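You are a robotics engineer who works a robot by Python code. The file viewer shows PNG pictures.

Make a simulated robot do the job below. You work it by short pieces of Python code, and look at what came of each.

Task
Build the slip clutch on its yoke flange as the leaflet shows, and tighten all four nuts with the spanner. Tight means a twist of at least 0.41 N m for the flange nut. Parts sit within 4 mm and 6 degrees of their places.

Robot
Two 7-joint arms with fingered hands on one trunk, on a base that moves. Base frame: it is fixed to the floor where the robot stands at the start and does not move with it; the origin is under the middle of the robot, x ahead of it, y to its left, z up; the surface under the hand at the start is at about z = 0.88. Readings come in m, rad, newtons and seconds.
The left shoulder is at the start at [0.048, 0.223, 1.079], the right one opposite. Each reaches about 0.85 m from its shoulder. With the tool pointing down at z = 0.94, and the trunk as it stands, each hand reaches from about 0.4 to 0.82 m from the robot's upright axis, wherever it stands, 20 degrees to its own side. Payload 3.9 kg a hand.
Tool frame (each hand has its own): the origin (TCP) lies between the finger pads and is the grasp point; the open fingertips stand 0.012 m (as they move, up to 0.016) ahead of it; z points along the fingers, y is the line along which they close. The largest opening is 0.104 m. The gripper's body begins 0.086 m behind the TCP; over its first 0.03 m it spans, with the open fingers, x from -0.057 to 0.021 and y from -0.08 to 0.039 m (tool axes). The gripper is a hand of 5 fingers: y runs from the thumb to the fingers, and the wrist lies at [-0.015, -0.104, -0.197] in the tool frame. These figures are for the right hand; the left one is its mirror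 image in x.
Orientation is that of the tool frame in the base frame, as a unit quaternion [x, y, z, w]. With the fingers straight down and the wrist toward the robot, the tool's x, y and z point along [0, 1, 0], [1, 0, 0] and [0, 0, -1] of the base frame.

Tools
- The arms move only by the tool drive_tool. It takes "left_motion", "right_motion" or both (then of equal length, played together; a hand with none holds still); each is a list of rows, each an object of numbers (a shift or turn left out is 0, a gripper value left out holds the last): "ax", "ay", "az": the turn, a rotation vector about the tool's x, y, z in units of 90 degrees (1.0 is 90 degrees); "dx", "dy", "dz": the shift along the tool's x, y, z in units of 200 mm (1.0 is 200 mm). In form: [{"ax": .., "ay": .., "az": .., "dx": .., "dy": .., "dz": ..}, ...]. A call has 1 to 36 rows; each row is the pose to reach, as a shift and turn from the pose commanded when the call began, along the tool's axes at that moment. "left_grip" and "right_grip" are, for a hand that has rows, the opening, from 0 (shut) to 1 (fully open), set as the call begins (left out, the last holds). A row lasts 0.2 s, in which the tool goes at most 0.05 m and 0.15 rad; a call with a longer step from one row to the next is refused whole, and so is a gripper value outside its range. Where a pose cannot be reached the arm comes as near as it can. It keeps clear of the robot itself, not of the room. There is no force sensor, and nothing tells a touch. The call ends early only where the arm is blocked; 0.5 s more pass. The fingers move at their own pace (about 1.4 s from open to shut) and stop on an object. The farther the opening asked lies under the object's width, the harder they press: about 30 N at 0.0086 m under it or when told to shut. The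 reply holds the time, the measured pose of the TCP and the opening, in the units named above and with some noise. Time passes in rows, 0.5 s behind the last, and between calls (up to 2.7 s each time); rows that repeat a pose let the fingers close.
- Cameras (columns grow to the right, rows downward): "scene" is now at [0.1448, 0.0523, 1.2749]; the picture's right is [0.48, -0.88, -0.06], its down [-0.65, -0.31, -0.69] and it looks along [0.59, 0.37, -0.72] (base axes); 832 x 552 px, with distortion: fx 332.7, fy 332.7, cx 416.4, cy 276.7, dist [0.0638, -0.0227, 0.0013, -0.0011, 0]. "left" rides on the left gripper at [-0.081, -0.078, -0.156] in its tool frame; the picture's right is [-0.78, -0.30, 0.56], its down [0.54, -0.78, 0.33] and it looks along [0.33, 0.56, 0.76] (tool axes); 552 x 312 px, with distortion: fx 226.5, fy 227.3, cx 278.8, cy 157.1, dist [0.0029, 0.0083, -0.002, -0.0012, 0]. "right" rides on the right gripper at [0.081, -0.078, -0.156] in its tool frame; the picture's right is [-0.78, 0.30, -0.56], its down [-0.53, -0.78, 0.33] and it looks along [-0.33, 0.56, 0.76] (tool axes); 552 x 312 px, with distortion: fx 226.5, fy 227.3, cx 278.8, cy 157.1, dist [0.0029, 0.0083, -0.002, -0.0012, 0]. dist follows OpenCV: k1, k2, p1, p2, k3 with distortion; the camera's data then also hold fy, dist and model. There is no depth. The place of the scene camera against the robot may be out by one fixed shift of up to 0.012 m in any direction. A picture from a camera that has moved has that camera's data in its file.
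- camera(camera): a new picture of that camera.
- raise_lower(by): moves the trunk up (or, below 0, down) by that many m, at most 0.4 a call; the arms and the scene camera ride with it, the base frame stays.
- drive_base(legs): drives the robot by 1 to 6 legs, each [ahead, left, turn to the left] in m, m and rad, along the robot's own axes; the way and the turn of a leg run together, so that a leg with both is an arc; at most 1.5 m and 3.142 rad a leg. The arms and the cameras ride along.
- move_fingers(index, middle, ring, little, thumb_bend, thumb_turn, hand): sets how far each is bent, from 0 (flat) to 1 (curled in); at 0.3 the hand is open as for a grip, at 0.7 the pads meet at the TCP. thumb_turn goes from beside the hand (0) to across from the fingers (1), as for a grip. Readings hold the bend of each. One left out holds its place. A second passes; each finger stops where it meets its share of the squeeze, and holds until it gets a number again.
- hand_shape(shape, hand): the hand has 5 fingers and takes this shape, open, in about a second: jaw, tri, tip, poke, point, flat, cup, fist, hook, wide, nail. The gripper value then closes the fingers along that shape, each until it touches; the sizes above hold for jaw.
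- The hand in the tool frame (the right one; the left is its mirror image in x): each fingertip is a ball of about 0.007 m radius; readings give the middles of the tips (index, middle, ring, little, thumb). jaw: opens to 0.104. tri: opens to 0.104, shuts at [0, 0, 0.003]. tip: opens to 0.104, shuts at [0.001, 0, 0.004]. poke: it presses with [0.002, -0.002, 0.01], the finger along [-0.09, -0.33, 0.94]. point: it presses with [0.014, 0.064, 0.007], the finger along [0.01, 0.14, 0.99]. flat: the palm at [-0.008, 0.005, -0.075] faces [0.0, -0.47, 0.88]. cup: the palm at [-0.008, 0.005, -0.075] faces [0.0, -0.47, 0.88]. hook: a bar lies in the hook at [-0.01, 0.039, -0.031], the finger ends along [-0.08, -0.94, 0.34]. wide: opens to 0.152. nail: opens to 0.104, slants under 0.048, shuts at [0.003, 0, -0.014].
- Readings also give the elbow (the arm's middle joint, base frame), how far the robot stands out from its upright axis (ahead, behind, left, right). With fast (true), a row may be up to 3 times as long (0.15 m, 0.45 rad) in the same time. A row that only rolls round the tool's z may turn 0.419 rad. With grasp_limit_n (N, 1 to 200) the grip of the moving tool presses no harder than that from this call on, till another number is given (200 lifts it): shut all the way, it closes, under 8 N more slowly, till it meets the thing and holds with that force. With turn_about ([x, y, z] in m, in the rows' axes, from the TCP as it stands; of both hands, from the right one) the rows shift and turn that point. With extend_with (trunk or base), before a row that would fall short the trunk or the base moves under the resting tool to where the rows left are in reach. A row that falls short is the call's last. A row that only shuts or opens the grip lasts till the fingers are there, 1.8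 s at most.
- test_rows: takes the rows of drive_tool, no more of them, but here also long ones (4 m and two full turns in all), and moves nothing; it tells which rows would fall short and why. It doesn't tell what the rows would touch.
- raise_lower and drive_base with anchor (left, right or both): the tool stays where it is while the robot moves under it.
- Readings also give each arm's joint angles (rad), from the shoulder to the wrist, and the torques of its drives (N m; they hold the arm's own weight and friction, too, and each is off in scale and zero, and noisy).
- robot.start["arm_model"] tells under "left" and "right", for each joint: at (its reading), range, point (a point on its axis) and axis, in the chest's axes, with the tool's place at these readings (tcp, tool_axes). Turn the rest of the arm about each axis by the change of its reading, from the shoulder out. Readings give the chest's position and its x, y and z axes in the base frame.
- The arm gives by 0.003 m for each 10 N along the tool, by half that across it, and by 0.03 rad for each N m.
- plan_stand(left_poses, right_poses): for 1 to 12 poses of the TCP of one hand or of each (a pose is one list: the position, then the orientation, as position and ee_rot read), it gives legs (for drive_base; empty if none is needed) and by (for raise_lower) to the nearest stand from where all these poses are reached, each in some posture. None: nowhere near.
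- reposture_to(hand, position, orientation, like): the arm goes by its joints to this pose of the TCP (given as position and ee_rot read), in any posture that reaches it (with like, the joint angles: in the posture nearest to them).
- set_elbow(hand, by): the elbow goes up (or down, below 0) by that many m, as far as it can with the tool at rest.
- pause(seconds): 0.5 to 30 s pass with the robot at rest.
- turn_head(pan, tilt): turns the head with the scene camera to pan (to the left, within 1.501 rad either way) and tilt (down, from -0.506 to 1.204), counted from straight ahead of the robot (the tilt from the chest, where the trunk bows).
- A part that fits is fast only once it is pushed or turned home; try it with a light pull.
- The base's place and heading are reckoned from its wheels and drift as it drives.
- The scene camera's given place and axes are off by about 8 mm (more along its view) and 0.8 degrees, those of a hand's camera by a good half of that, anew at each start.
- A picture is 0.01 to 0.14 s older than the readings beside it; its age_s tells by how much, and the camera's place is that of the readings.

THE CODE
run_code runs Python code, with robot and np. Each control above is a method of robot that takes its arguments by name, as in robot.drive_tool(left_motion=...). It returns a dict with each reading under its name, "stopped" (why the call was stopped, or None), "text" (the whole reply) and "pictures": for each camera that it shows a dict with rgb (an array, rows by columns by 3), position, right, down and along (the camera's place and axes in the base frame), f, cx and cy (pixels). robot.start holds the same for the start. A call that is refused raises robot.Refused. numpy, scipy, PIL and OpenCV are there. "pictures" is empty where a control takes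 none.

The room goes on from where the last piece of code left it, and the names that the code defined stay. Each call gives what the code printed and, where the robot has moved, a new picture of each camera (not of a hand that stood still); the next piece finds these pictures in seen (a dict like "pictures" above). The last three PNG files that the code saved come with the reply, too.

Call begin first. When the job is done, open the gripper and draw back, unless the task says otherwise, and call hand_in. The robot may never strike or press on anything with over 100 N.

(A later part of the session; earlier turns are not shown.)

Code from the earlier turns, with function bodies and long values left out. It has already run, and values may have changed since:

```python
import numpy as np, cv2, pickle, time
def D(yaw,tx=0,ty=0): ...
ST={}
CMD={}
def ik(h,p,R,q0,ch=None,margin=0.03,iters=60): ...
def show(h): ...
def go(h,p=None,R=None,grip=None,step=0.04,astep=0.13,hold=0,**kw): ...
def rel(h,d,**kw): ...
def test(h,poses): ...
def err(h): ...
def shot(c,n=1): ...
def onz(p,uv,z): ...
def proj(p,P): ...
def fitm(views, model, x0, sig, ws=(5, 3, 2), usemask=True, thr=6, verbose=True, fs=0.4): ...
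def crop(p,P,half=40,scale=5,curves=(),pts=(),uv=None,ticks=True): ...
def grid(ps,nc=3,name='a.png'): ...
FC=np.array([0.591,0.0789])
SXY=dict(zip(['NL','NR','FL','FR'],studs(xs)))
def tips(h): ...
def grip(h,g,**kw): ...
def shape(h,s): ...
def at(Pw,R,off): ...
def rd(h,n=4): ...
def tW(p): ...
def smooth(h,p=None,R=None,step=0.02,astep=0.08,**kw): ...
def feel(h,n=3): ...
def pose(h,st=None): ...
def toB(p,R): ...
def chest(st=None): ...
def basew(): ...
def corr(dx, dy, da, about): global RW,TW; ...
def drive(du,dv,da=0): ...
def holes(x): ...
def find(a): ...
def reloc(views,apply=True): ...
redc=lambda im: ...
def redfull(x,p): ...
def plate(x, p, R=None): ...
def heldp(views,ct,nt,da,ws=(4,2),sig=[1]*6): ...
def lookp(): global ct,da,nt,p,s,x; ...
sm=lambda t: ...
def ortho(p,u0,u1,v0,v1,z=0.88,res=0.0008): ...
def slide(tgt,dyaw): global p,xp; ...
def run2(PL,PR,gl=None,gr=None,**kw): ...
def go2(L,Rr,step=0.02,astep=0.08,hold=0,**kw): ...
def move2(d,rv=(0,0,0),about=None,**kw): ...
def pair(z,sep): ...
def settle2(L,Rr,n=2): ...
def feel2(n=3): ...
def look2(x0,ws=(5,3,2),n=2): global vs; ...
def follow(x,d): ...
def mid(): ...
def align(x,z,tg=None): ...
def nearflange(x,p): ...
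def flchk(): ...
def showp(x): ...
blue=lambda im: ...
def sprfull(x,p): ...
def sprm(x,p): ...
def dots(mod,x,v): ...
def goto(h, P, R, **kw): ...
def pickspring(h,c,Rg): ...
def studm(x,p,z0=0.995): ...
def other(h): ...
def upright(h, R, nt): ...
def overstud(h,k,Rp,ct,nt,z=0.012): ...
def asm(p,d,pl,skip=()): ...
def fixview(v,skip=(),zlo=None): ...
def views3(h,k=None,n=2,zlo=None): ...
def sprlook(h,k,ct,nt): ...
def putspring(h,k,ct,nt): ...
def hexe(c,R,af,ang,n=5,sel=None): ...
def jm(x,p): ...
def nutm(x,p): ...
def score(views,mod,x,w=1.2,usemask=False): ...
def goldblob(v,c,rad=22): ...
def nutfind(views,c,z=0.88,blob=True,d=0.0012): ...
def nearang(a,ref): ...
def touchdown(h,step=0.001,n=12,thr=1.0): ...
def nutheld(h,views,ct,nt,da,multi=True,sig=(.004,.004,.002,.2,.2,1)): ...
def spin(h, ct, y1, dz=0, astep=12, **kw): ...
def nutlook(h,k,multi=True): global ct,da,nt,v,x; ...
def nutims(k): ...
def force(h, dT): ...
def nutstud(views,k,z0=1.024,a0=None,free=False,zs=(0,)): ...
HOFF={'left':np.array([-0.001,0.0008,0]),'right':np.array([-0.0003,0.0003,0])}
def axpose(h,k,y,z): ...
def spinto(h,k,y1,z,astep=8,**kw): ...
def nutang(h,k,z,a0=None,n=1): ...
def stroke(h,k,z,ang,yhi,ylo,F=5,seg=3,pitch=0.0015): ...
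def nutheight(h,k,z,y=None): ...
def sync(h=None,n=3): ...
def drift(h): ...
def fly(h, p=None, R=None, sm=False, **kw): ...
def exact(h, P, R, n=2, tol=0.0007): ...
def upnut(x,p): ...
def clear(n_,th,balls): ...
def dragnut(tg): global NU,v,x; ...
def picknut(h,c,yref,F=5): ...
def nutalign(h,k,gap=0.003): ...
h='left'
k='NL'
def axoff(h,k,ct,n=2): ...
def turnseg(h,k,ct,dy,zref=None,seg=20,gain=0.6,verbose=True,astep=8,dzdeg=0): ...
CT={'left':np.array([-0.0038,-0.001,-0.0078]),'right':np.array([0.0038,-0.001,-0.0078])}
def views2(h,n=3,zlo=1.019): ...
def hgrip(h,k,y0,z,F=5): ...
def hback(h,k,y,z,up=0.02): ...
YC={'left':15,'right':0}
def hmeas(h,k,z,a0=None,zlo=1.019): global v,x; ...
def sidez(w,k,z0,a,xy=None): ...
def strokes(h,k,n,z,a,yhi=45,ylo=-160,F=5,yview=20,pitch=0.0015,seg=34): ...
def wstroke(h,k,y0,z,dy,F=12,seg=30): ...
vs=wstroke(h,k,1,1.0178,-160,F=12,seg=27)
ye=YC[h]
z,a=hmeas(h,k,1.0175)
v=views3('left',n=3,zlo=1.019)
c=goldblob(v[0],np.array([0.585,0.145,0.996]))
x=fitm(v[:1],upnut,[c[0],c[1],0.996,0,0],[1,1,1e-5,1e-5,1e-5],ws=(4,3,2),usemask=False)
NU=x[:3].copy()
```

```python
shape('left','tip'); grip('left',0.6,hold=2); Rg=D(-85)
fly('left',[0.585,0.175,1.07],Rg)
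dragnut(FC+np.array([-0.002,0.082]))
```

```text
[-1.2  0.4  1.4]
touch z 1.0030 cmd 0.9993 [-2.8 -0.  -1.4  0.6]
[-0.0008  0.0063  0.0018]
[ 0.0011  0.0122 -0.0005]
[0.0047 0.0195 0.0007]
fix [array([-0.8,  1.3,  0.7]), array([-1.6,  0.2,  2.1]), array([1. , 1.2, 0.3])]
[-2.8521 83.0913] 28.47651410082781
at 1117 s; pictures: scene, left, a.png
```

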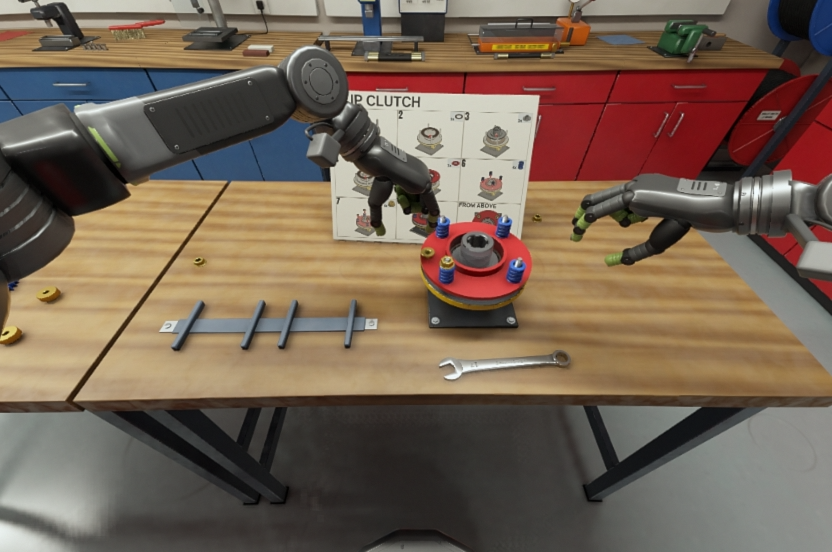

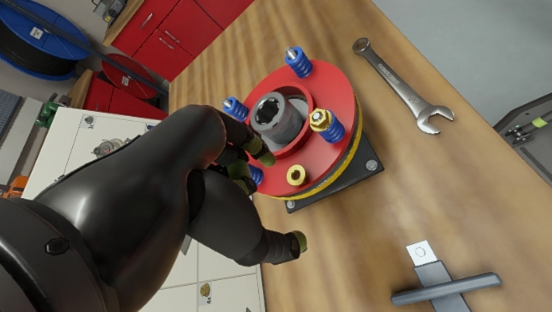

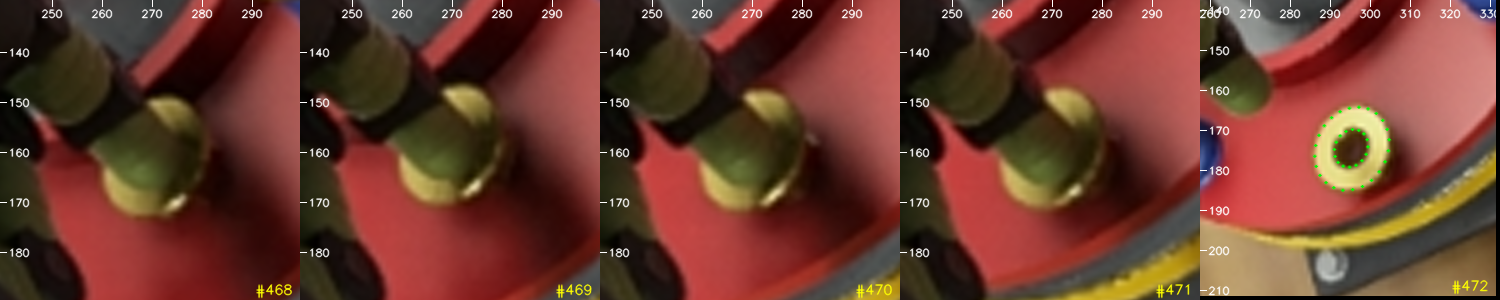

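```python
h='left'
fly(h,[NU[0],NU[1]+0.01,1.07],D(0)); shape(h,'tri'); grip(h,0.33,hold=2,grasp_limit_n=3)
fly(h,[NU[0],NU[1]+0.03,1.02],D(0),step=0.015)
v=views3(h,n=4,zlo=1.019)
x=fitm(v[:1],upnut,[*NU,0,0],[1,1,1e-5,1e-5,1e-5],ws=(4,3,2),usemask=False); NU=x[:3].copy(); print((NU[:2]-FC)*1000)
grid([crop(w,NU,hf,sc) for w,hf,sc in zip(v,(20,14,14),(10,14,14))],3)
```

```text
fix [array([ 0.7,  1.7, -0.6]), array([-1.4,  0.3,  2.1]), array([ 1.9,  1.9, -0.6])]
fit [ 0.5873  0.163   0.996  -0.     -0.    ] n 40 med 0.26 in 0.75
[-3.7477 84.1376]
at 1125 s; pictures: scene, left, a.png
```

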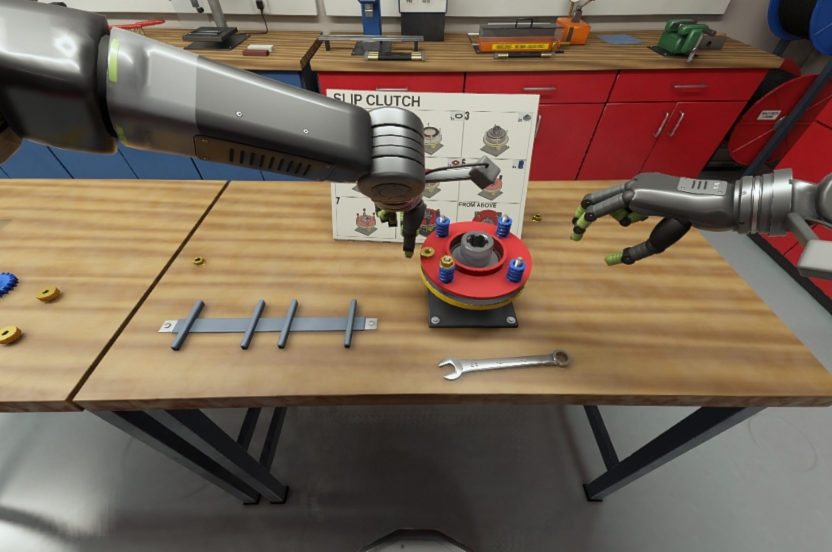

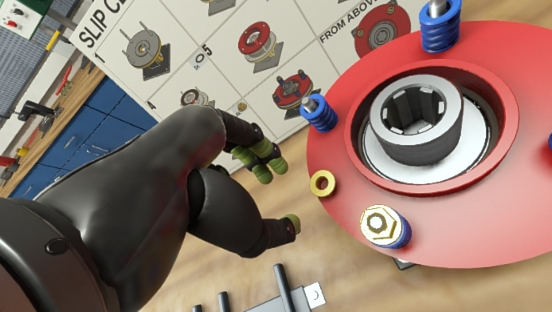

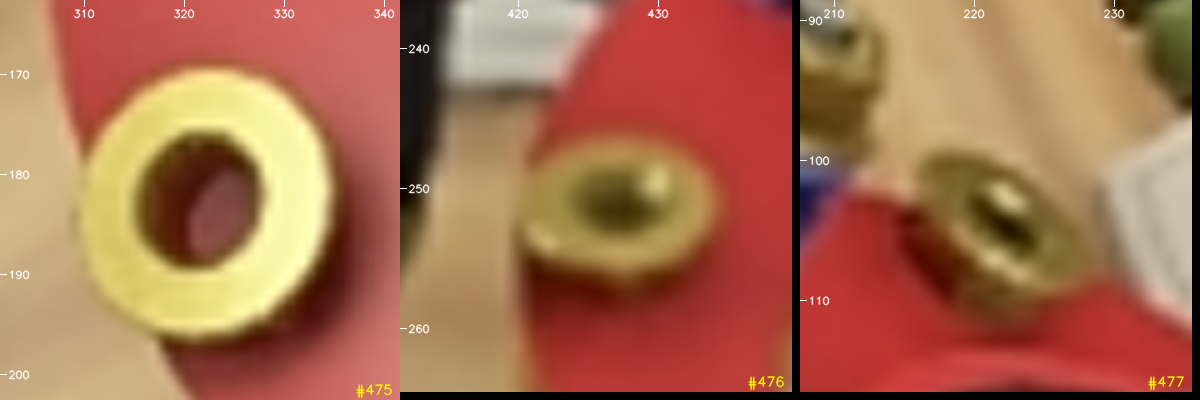

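```python
R=D(-60,-35); P=np.array([0.62,0.235,1.0])
print(test(h,[(pose(h)[0]+[0,0.04,0.03],D(0)),(P,R)])[:400])
fly(h,pose(h)[0]+[0,0.04,0.03]); fly(h,P,R)
w=shot(h,6); print(fixview(w,zlo=1.019)); d=NU-w['position']; print(np.linalg.norm(d),np.degrees(np.arctan2(d[1],d[0])),np.degrees(np.arcsin(-d[2]/np.linalg.norm(d))))
im=crop(w,NU-[0,0,0.004],16,16); im2=np.clip((im/255.)**0.6*255,0,255).astype(np.uint8); grid([im,im2],2)
```

```text
every row is in reach
left fingertips at the last pose, as now bent (base frame): [[0.534, 0.381, 1.01], [0.546, 0.394, 1.01], [0.515, 0.447, 1.041], [0.519, 0.458, 1.046], [0.511, 0.416, 0.983]]
[0.2 1.6 0.9]
0.21870335121307366 -56.00828681834234 22.134047307849052
at 1128 s; pictures: scene, left, a.png
```

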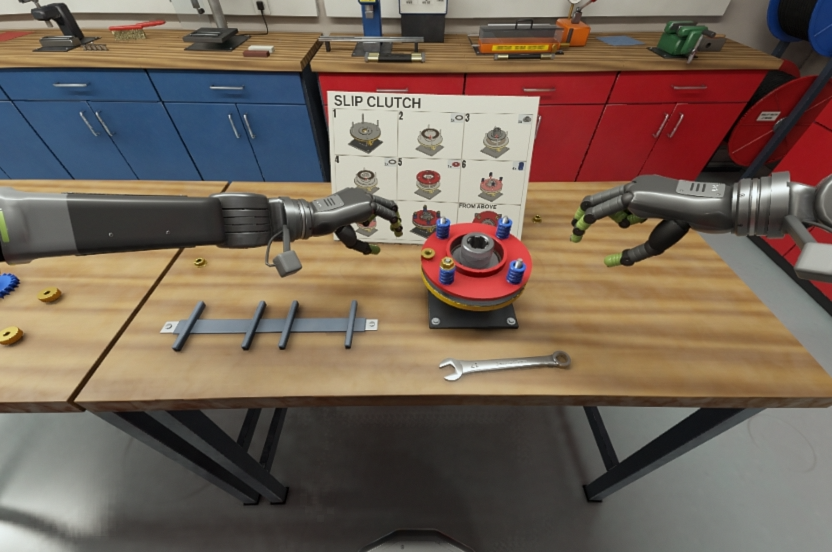

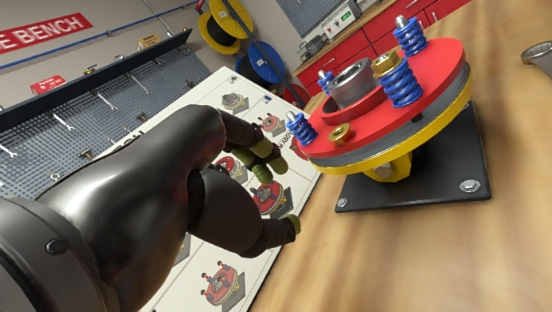

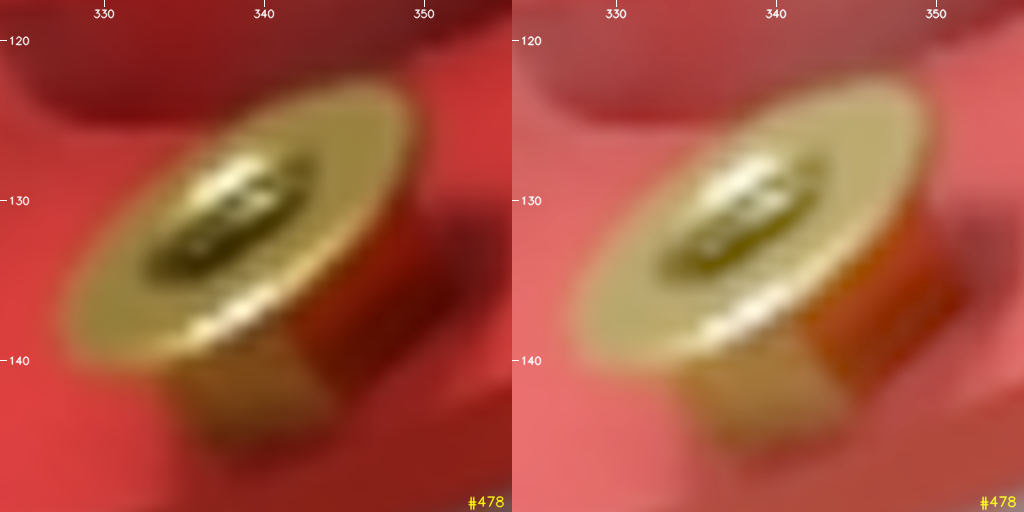

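```python
xw=fitm([w],upnut,[*NU,0,0],[1e-3,1e-3,1e-3,1e-5,1e-5],ws=(2,1.5),usemask=False)
c=xw[:3]
for uv,z in(((344.8,143),c[2]-0.009),((341.6,138.2),c[2]-0.0045)):
    az=np.arange(60,190,1.); Q=np.c_[c[0]+0.0097*np.cos(np.radians(az)),c[1]+0.0097*np.sin(np.radians(az)),az*0+z]; dd=np.linalg.norm(proj(w,Q)-uv,axis=1); print(az[dd.argmin()],dd.min())
def frame(z,y):
    z=np.array(z,float);z/=np.linalg.norm(z); y=np.array(y,float); y-=z*(y@z); y/=np.linalg.norm(y); return np.c_[np.cross(y,z),y,z]
print(basew(),chest()[0])
for Pn in([0.55,0.27,1.02],[0.5,0.27,1.0],[0.55,0.3,1.05]):
  for el in(0,15,30):
    e=np.radians(el); zl=[0,-np.cos(e),np.sin(e)]
    out=[]
    for ro in(0,30,60,90):
        r=np.radians(ro); RL=frame(zl,[np.cos(r),0,-np.sin(r)])
        q,er=ik('left',np.array(Pn),RL,ST['left_joint angles']); o=[ro,round(er,3)]
        for s in(1,-1):
            RR=frame(-np.array(zl),s*RL[:,0]); q2,e2=ik('right',np.array(Pn),RR,ST['right_joint angles']); o+=[RR[:,1].round(1).tolist(),round(e2,3)]
        out.append(o)
    print(Pn,el); [print('   ',o) for o in out]
```

```text
fit [ 0.5871  0.1638  0.996  -0.     -0.    ] n 39 med 0.37 in 0.97
118.0 0.11478079240845196
118.0 1.2779121668332176
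[ 0.054   0.178  -0.0035] [0.0329 0.1787 1.1947]
[0.55, 0.27, 1.02] 0
    [0, np.float64(0.0), [0.0, -0.0, -1.0], np.float64(0.0), [0.0, 0.0, 1.0], np.float64(0.0)]
    [30, np.float64(0.0), [-0.5, -0.0, -0.9], np.float64(0.293), [0.5, 0.0, 0.9], np.float64(0.0)]
    [60, np.float64(0.039), [-0.9, -0.0, -0.5], np.float64(0.105), [0.9, 0.0, 0.5], np.float64(0.0)]
    [90, np.float64(0.119), [-1.0, -0.0, -0.0], np.float64(0.015), [1.0, 0.0, 0.0], np.float64(0.0)]
[0.55, 0.27, 1.02] 15
    [0, np.float64(0.0), [0.0, -0.3, -1.0], np.float64(0.0), [-0.0, 0.3, 1.0], np.float64(0.0)]
    [30, np.float64(0.0), [-0.5, -0.2, -0.8], np.float64(0.192), [0.5, 0.2, 0.8], np.float64(0.0)]
    [60, np.float64(0.024), [-0.9, -0.1, -0.5], np.float64(0.062), [0.9, 0.1, 0.5], np.float64(0.0)]
    [90, np.float64(0.127), [-1.0, -0.0, -0.0], np.float64(0.0), [1.0, 0.0, 0.0], np.float64(0.0)]
[0.55, 0.27, 1.02] 30
    [0, np.float64(0.0), [0.0, -0.5, -0.9], np.float64(0.0), [-0.0, 0.5, 0.9], np.float64(0.0)]
    [30, np.float64(0.0), [-0.4, -0.4, -0.8], np.float64(0.0), [0.4, 0.4, 0.8], np.float64(0.0)]
    [60, np.float64(0.003), [-0.8, -0.3, -0.5], np.float64(0.043), [0.8, 0.3, 0.5], np.float64(0.0)]
    [90, np.float64(0.133), [-1.0, -0.0, -0.0], np.float64(0.0), [1.0, 0.0, 0.0], np.float64(0.0)]
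[0.5, 0.27, 1.0] 0
    [0, np.float64(0.0), [0.0, -0.0, -1.0], np.float64(0.0), [0.0, 0.0, 1.0], np.float64(0.0)]
    [30, np.float64(0.0), [-0.5, -0.0, -0.9], np.float64(0.182), [0.5, 0.0, 0.9], np.float64(0.0)]
    [60, np.float64(0.022), [-0.9, -0.0, -0.5], np.float64(0.088), [0.9, 0.0, 0.5], np.float64(0.0)]
    [90, np.float64(0.098), [-1.0, -0.0, -0.0], np.float64(0.0), [1.0, 0.0, 0.0], np.float64(0.0)]
[0.5, 0.27, 1.0] 15
    [0, np.float64(0.0), [0.0, -0.3, -1.0], np.float64(0.0), [-0.0, 0.3, 1.0], np.float64(0.0)]
    [30, np.float64(0.0), [-0.5, -0.2, -0.8], np.float64(0.18), [0.5, 0.2, 0.8], np.float64(0.0)]
    [60, np.float64(0.006), [-0.9, -0.1, -0.5], np.float64(0.038), [0.9, 0.1, 0.5], np.float64(0.0)]
    [90, np.float64(0.107), [-1.0, -0.0, -0.0], np.float64(0.0), [1.0, 0.0, 0.0], np.float64(0.0)]
[0.5, 0.27, 1.0] 30
    [0, np.float64(0.0), [0.0, -0.5, -0.9], np.float64(0.0), [-0.0, 0.5, 0.9], np.float64(0.0)]
    [30, np.float64(0.0), [-0.4, -0.4, -0.8], np.float64(0.004), [0.4, 0.4, 0.8], np.float64(0.0)]
    [60, np.float64(0.0), [-0.8, -0.3, -0.5], np.float64(0.0), [0.8, 0.3, 0.5], np.float64(0.0)]
    [90, np.float64(0.111), [-1.0, -0.0, -0.0], np.float64(0.0), [1.0, 0.0, 0.0], np.float64(0.0)]
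[0.55, 0.3, 1.05] 0
    [0, np.float64(0.0), [0.0, -0.0, -1.0], np.float64(0.0), [0.0, 0.0, 1.0], np.float64(0.0)]
    [30, np.float64(0.0), [-0.5, -0.0, -0.9], np.float64(0.255), [0.5, 0.0, 0.9], np.float64(0.0)]
    [60, np.float64(0.06), [-0.9, -0.0, -0.5], np.float64(0.123), [0.9, 0.0, 0.5], np.float64(0.0)]
    [90, np.float64(0.0), [-1.0, -0.0, -0.0], np.float64(0.008), [1.0, 0.0, 0.0], np.float64(0.0)]
[0.55, 0.3, 1.05] 15
    [0, np.float64(0.0), [0.0, -0.3, -1.0], np.float64(0.0), [-0.0, 0.3, 1.0], np.float64(0.0)]
    [30, np.float64(0.0), [-0.5, -0.2, -0.8], np.float64(0.114), [0.5, 0.2, 0.8], np.float64(0.0)]
    [60, np.float64(0.043), [-0.9, -0.1, -0.5], np.float64(0.049), [0.9, 0.1, 0.5], np.float64(0.0)]
    [90, np.float64(0.143), [-1.0, -0.0, -0.0], np.float64(0.0), [1.0, 0.0, 0.0], np.float64(0.0)]
[0.55, 0.3, 1.05] 30
    [0, np.float64(0.0), [0.0, -0.5, -0.9], np.float64(0.0), [-0.0, 0.5, 0.9], np.float64(0.0)]
    [30, np.float64(0.0), [-0.4, -0.4, -0.8], np.float64(0.0), [0.4, 0.4, 0.8], np.float64(0.0)]
    [60, np.float64(0.02), [-0.8, -0.3, -0.5], np.float64(0.032), [0.8, 0.3, 0.5], np.float64(0.0)]
    [90, np.float64(0.148), [-1.0, -0.0, -0.0], np.float64(0.0), [1.0, 0.0, 0.0], np.float64(0.0)]
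at 1128 s; pictures: none, as the robot has not moved
```

```python
fly(h,[0.60,0.22,1.04],D(0)); NU=np.array([0.5873,0.1632,0.996]); off=np.array([0.0,0.0006,0.0032]); Rg=D(0)
Pg=at([NU[0],NU[1],0.9951]+HOFF[h],Rg,off)
fly(h,Pg+[0,0,0.04],Rg,step=0.015); go(h,Pg+[0,0,0.008],Rg,step=0.006); exact(h,Pg+[0,0,0.008],Rg,1)
go(h,Pg+[0,0,0.001],Rg,step=0.003); print(exact(h,Pg+[0,0,0.0005],Rg,2))
v=views3(h,n=4,zlo=1.019); x=fitm(v[:1],upnut,[*NU,0,0],[1,1,1e-5,1e-5,1e-5],ws=(3,2),usemask=False)
T=tW(v[0]); print(((T[[0,1,4]]-x[:3])*1000).round(1))
grid([crop(w,NU,hf,sc,dots(upnut,x,w),pts=T[[0,1,4]]) for w,hf,sc in zip(v,(45,25,25),(4,7,7))],3)
```

```text
[ 0.1 -1.4 -1. ]
fix [array([0.3, 0.8, 1.1]), array([-1.8,  0.2,  2.5]), array([-0.1,  0.7,  2.1])]
fit [ 0.5879  0.1616  0.996   0.     -0.    ] n 40 med 0.31 in 0.75
[[ 22.   -5.3   0.5]
 [ 21.3  12.7   0.6]
 [-27.7   4.2   0.7]]
at 1136 s; pictures: scene, left, a.png
```

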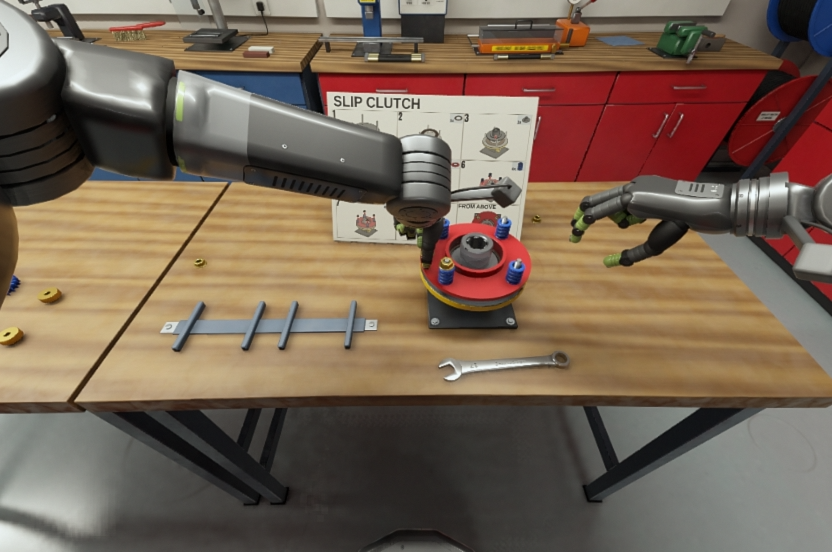

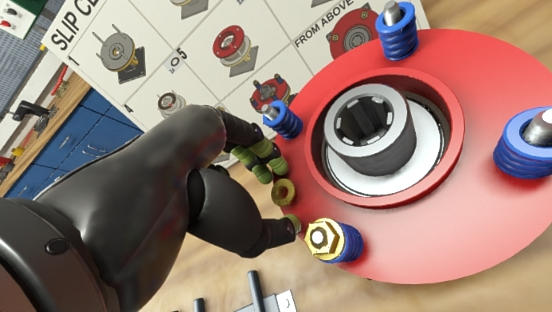

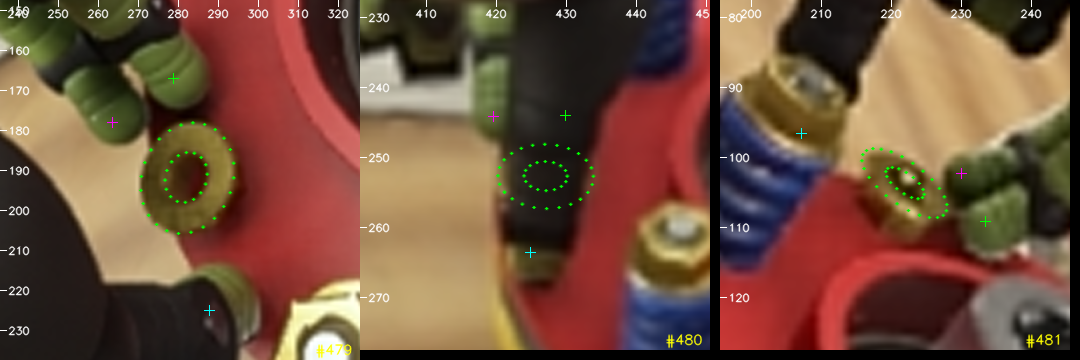

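```python
def tipsoff():
    global x,v
    v=[shot(h,4)]; print(fixview(v[0],zlo=1.019)); x=fitm(v[:1],upnut,[*NU,0,0],[1,1,1e-5,1e-5,1e-5],ws=(3,2),usemask=False,verbose=False)
    T=tW(v[0])[[0,1,4]]-x[:3]; print((T*1000).round(1).tolist()); return T
sync(h); P=CMD[h][0]+[0.0022,-0.003,-0.0013]; print(exact(h,P,Rg,3,tol=0.0006)); T=tipsoff(); im0=crop(v[0],NU,40,5)
mid=(T[0]+T[1])/4+T[2]/2; print(mid*1000)
```

```text
[1.4 0.4 0.2]
[-0.6  0.8  0.7]
[[22.5, -8.6, -0.9], [21.8, 9.4, -1.0], [-27.2, 1.0, -0.8]]
[-2.5366  0.6921 -0.8548]
at 1137 s; pictures: scene
```

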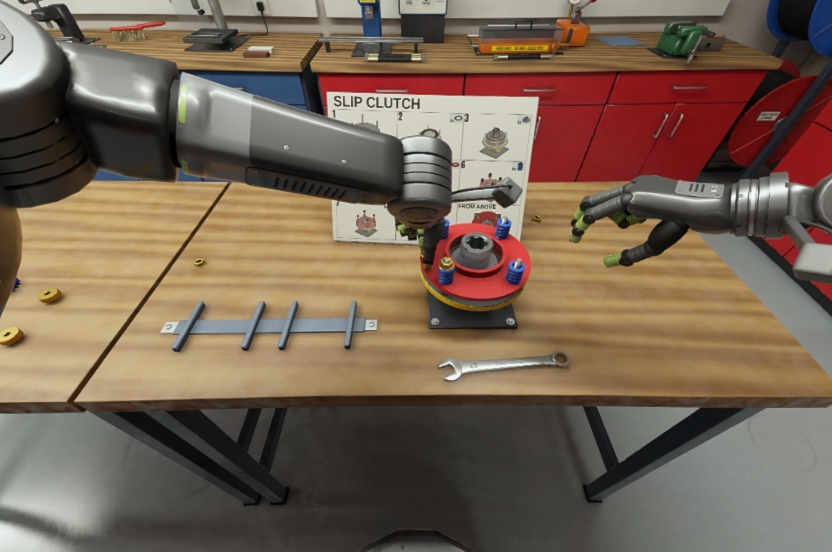

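```python
grip(h,0.0,grasp_limit_n=3,hold=3); print(ST['left_width']); T=tipsoff(); im1=crop(v[0],NU,40,5); wr=shot('right',3)
grid([im0,im1,crop(wr,NU,20,10)],3)
```

```text
0.0045
[-0.6  0.9  0.6]
[[3.0, -7.6, -1.9], [5.1, 8.9, -1.7], [-14.9, -0.9, -0.9]]
at 1139 s; pictures: scene, left, a.png
```

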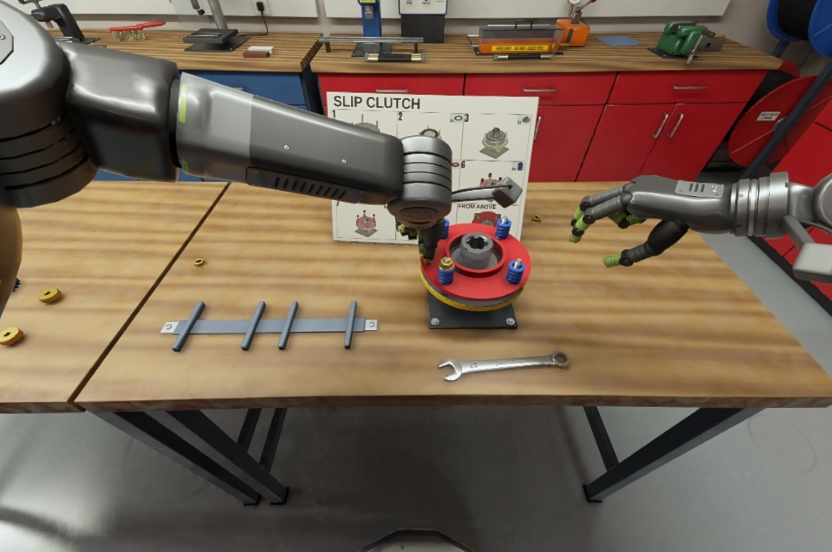

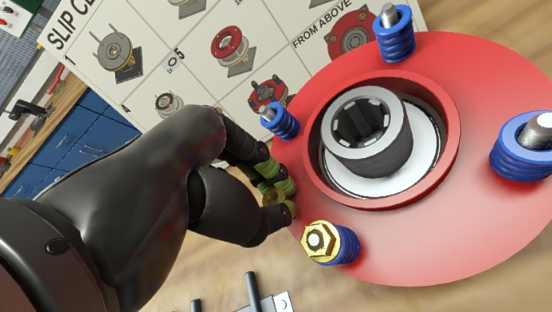

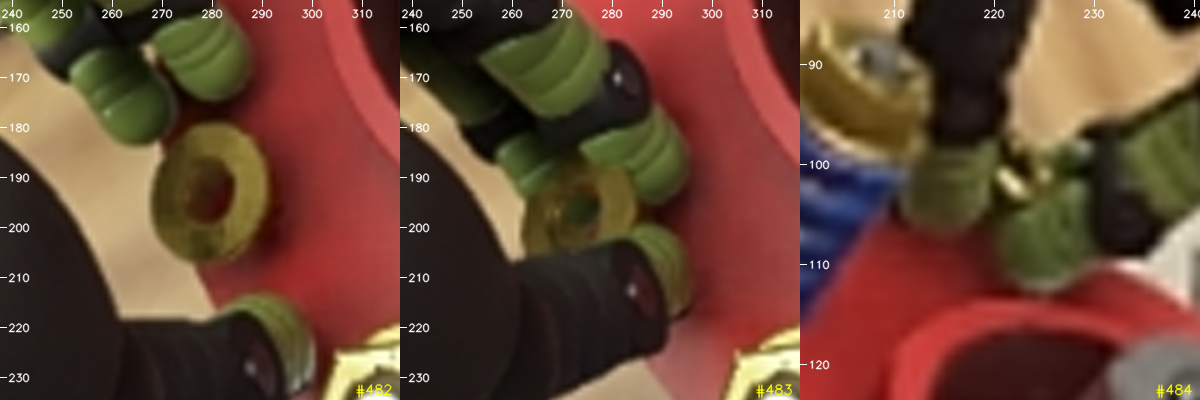

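```python
v=views3(h,n=6,zlo=1.019); T=tW(v[0]); best=None
for z in(1.003,1.008,1.013):
  for tl in((0,0),(0.3,0),(-0.3,0),(0,0.3),(0,-0.3)):
    c=onz(v[0],(273.5,196.3),z); x=fitm(v[:1],upnut,[*c,*tl],[.005,.005,.005,.5,.5],ws=(3,2,1.5),usemask=False,verbose=False); sc=score(v[:1],upnut,x)
    if best is None or sc>best[0]: best=(sc,x)
x=best[1]; print(best,((T[[0,1,4]]-x[:3])*1000).round(1))
grid([crop(w,x[:3],hf,sc,dots(upnut,x,w)) for w,hf,sc in zip(v,(25,15,15),(8,13,13))]+[crop(w,x[:3],hf,sc) for w,hf,sc in zip(v,(25,15,15),(8,13,13))],3)
```

```text
fix [array([-0.6,  0.9,  0.6]), array([-1.2, -0.1,  1.7]), array([-0. ,  0.7,  1.8])]
(np.float64(18.596224698646694), array([ 0.5806,  0.1618,  1.009 , -0.1088,  0.032 ])) [[  9.4  -7.9 -14.9]
 [ 11.5   8.6 -14.7]
 [ -8.5  -1.2 -13.9]]
at 1139 s; pictures: a.png
```

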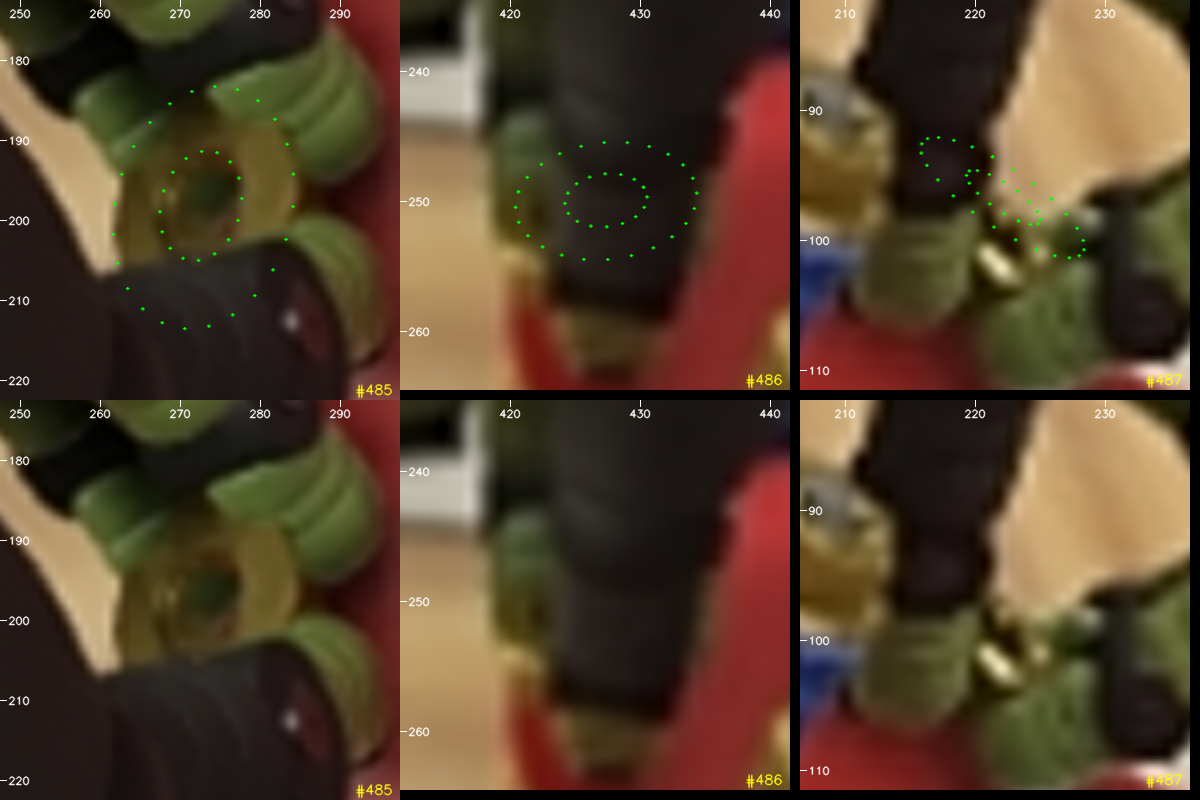

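```python
print(proj(v[0],T[[0,1,4]]).round(1)); ims=[crop(v[0],None,25,8,uv=(276,197)),crop(v[2],None,15,13,uv=(222,100))]
for d in(0.004,0.006):
    rel(h,[0,-0.001,d],step=0.002); w1=shot(h,4); w2=shot('right',4); ims+=[crop(w1,None,25,8,uv=(276,197)),crop(w2,None,15,13,uv=(222,100))]; print(pose(h)[0],ST['left_width'],(tips(h)[[0,1,4]]*1000).round(1).tolist())
grid(ims[0::2]+ims[1::2],3)
```

```text
[[286.8 187.3]
 [270.9 194.5]
 [286.6 210.2]]
[0.5868 0.1606 1.0029] 0.004 [[-8.1, 3.3, 2.9], [8.3, 5.5, 4.4], [-0.9, -13.3, 2.8]]
[0.5868 0.1588 1.0072] 0.004 [[-8.1, 3.3, 2.9], [8.3, 5.5, 4.4], [-0.9, -13.3, 2.8]]
at 1141 s; pictures: scene, left, a.png
```

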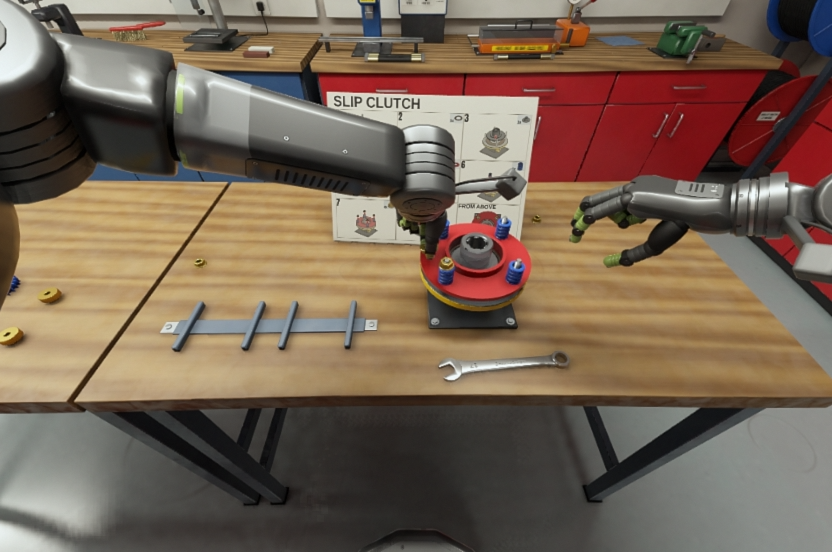

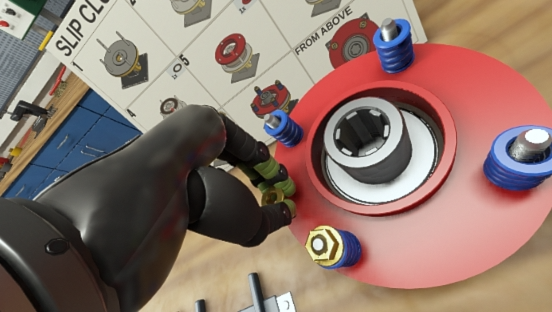

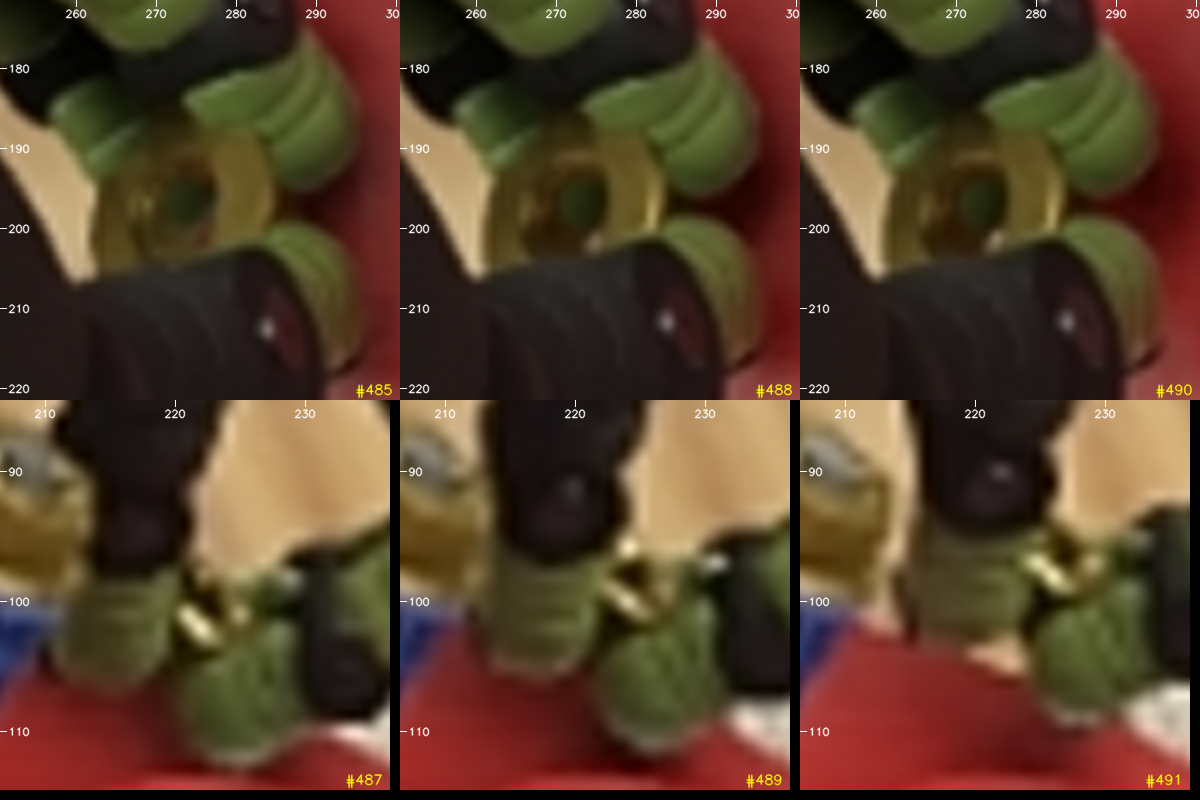

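```python
smooth(h,CMD[h][0]+[0,0.05,0.003],step=0.008); w1=shot(h,2)
smooth(h,[0.615,0.275,0.91],step=0.012); w2=shot(h,4); s=shot('scene',4); print(ST['left_width'])
grid([crop(w1,None,25,8,uv=(276,197)),crop(w2,None,25,8,uv=(276,197)),crop(s,pose(h)[0],20,10)],3); show(h)
```

```text
0.0039
left p [0.6152 0.2735 0.9104] yaw -0.0 z [ 0.0064 -0.0052 -1.    ] w 0.0039 q [ 1.84  0.44 -2.16  1.66  1.   -0.91  1.55] elb [0.371 0.526 1.251]
at 1147 s; pictures: scene, left, a.png
```

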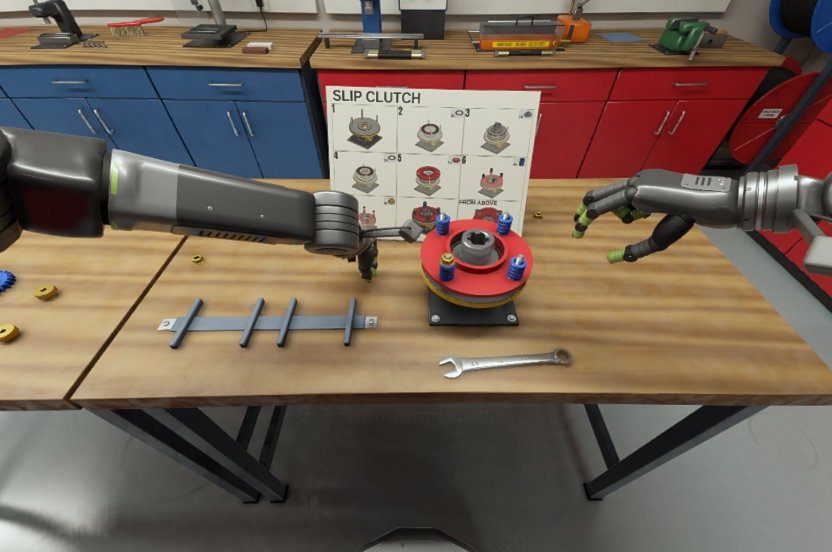

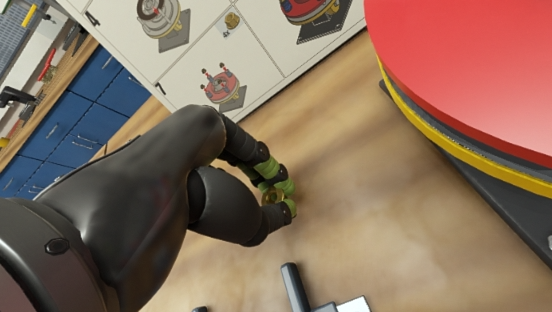

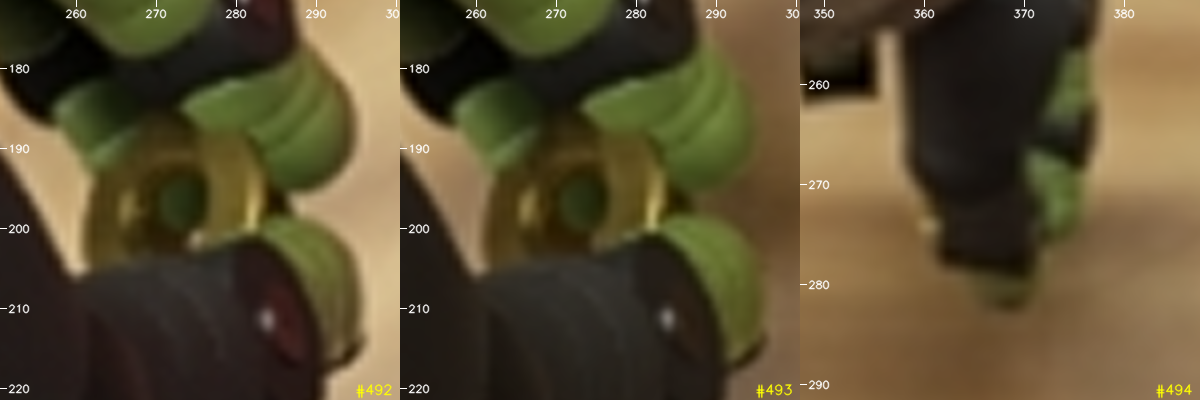

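```python
ims=[]
for ty,z in((-25,0.903),(-48,0.9005)):
    R=D(0,0,ty); smooth(h,[0.625,0.275,z],R,astep=0.05); w1=shot(h,3); s=shot('scene',4); print(err(h),ST['left_width'],tW(w1)[:,2])
    ims+=[crop(w1,None,25,8,uv=(276,197)),crop(s,pose(h)[0]+[0,0.01,0],25,8)]
grid(ims,4)
```

```text
(array([-0.6858, -0.5667, -0.7   ]), array([-0.2986,  0.2387, -0.0245])) 0.0039 [0.9031 0.8948 0.9469 0.9461 0.8999]
(array([ 0.9902, -0.5359,  0.    ]), array([0.1309, 0.1583, 0.0883])) 0.0039 [0.9046 0.8914 0.9232 0.9175 0.8995]
at 1153 s; pictures: scene, left, a.png
```

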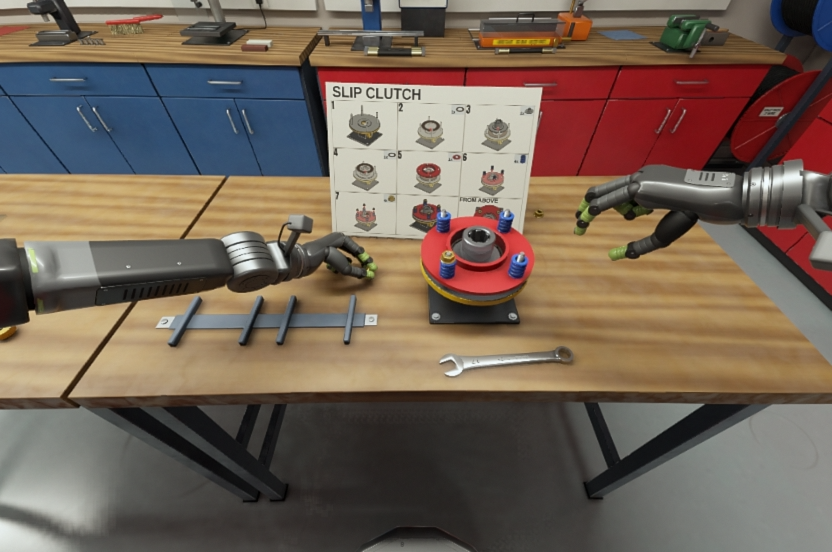

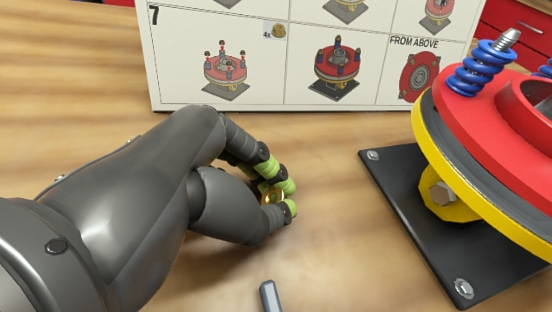

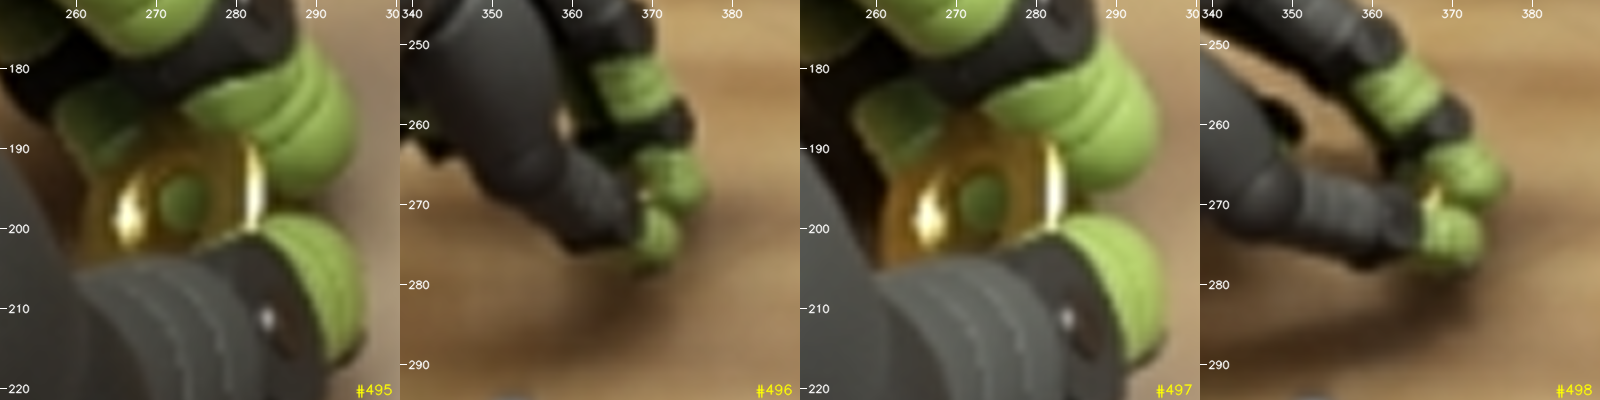

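```python
R=D(0,0,-60); P0,T0=feel(h); smooth(h,[0.625,0.275,0.909],R,astep=0.04); print(err(h))
P0,T0=feel(h,4)
for i in range(7):
    rel(h,[0,0,-0.002]); P,T=feel(h,3); F=force(h,T-T0); print(P.round(4),F.round(1),err(h)[0].round(1))
    if err(h)[0][2]>2.8 or P[2]<0.898: break
w1=shot(h,3); s=shot('scene',4); print(tW(w1)[:,2]); grid([crop(w1,None,40,8,uv=(276,197)),crop(s,pose(h)[0]+[0,0.04,0],(50,40),8)],2)
```

```text
(array([ 0.5592,  0.8404, -1.1   ]), array([-0.0754,  0.3789,  0.1099]))
[0.6264 0.2763 0.9056] [-2.   1.9  1.1] [ 1.4  1.3 -1.4]
[0.6248 0.2747 0.9054] [-1.8  2.2  1.6] [-0.2 -0.3  0.4]
[0.6256 0.2763 0.903 ] [-1.7  1.6  3.1] [0.6 1.3 0. ]
[0.6253 0.2748 0.9027] [-1.6  2.   4.9] [ 0.3 -0.2  1.7]
[0.6256 0.2758 0.902 ] [-1.8  2.5  6.4] [0.6 0.8 3. ]
[0.9075 0.8926 0.9112 0.9041 0.9017]
at 1158 s; pictures: scene, left, a.png
```

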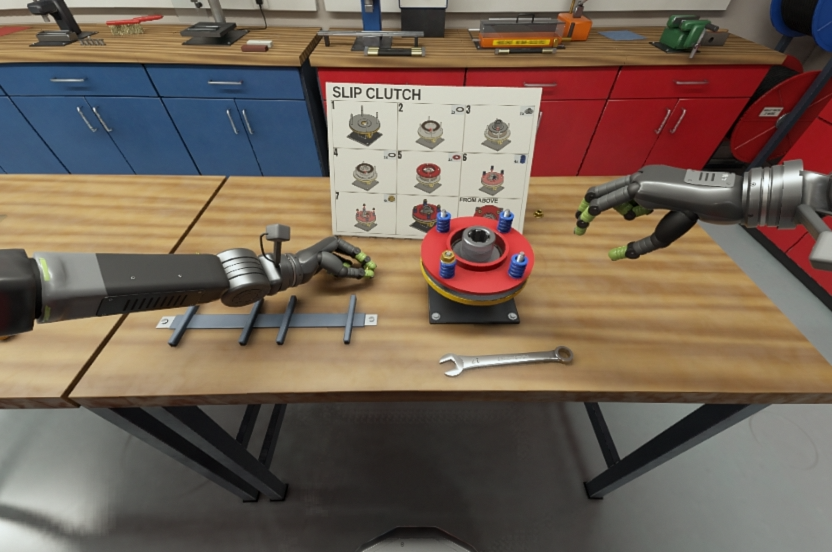

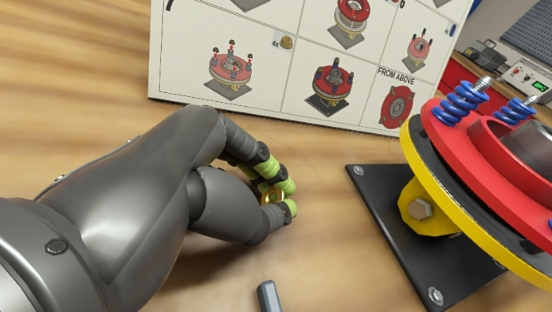

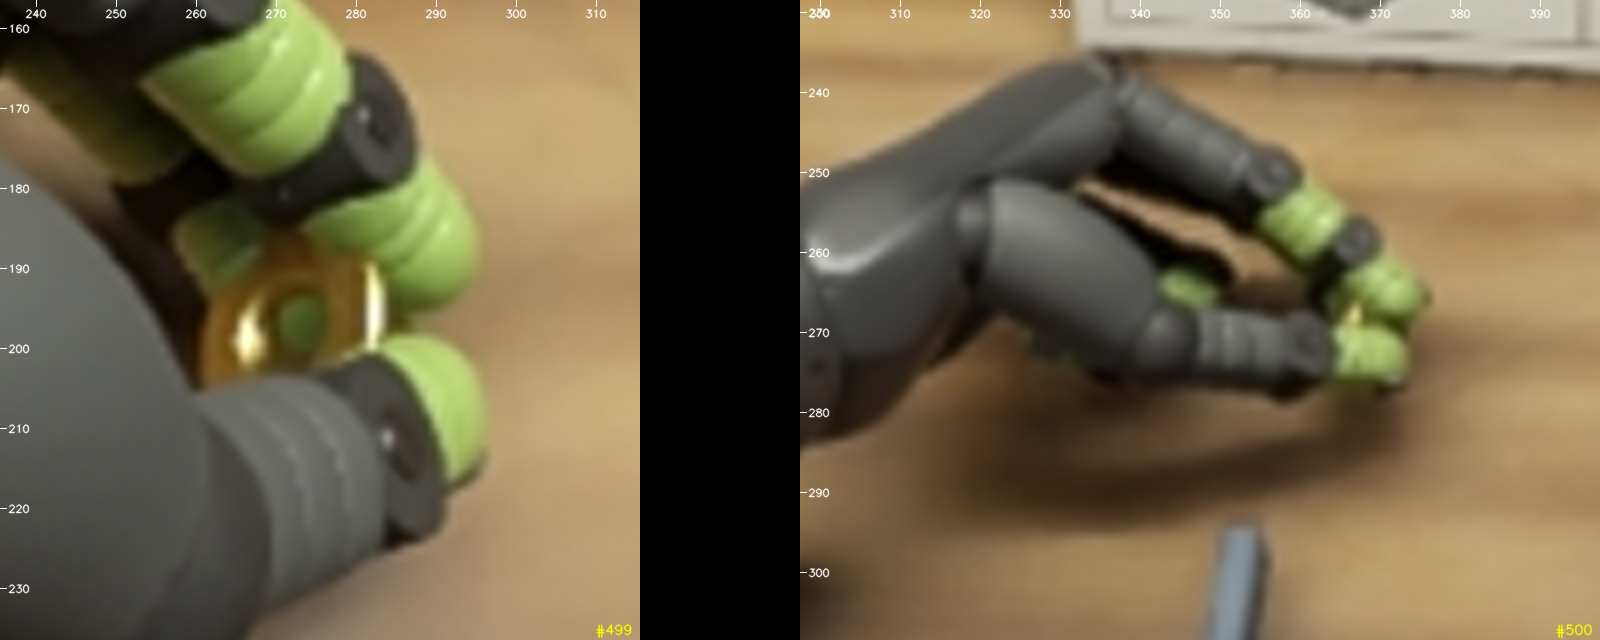

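```python
rel(h,[0,0,0.003]); ims=[]
for g in(0.08,0.12,0.16):
    grip(h,g,hold=2); w1=shot(h,2); ims.append(crop(w1,None,45,5,uv=(270,205))); print(ST['left_width'])
grid(ims,3)
```

```text
0.0041
0.0073
0.0175
at 1166 s; pictures: scene, left, a.png
```

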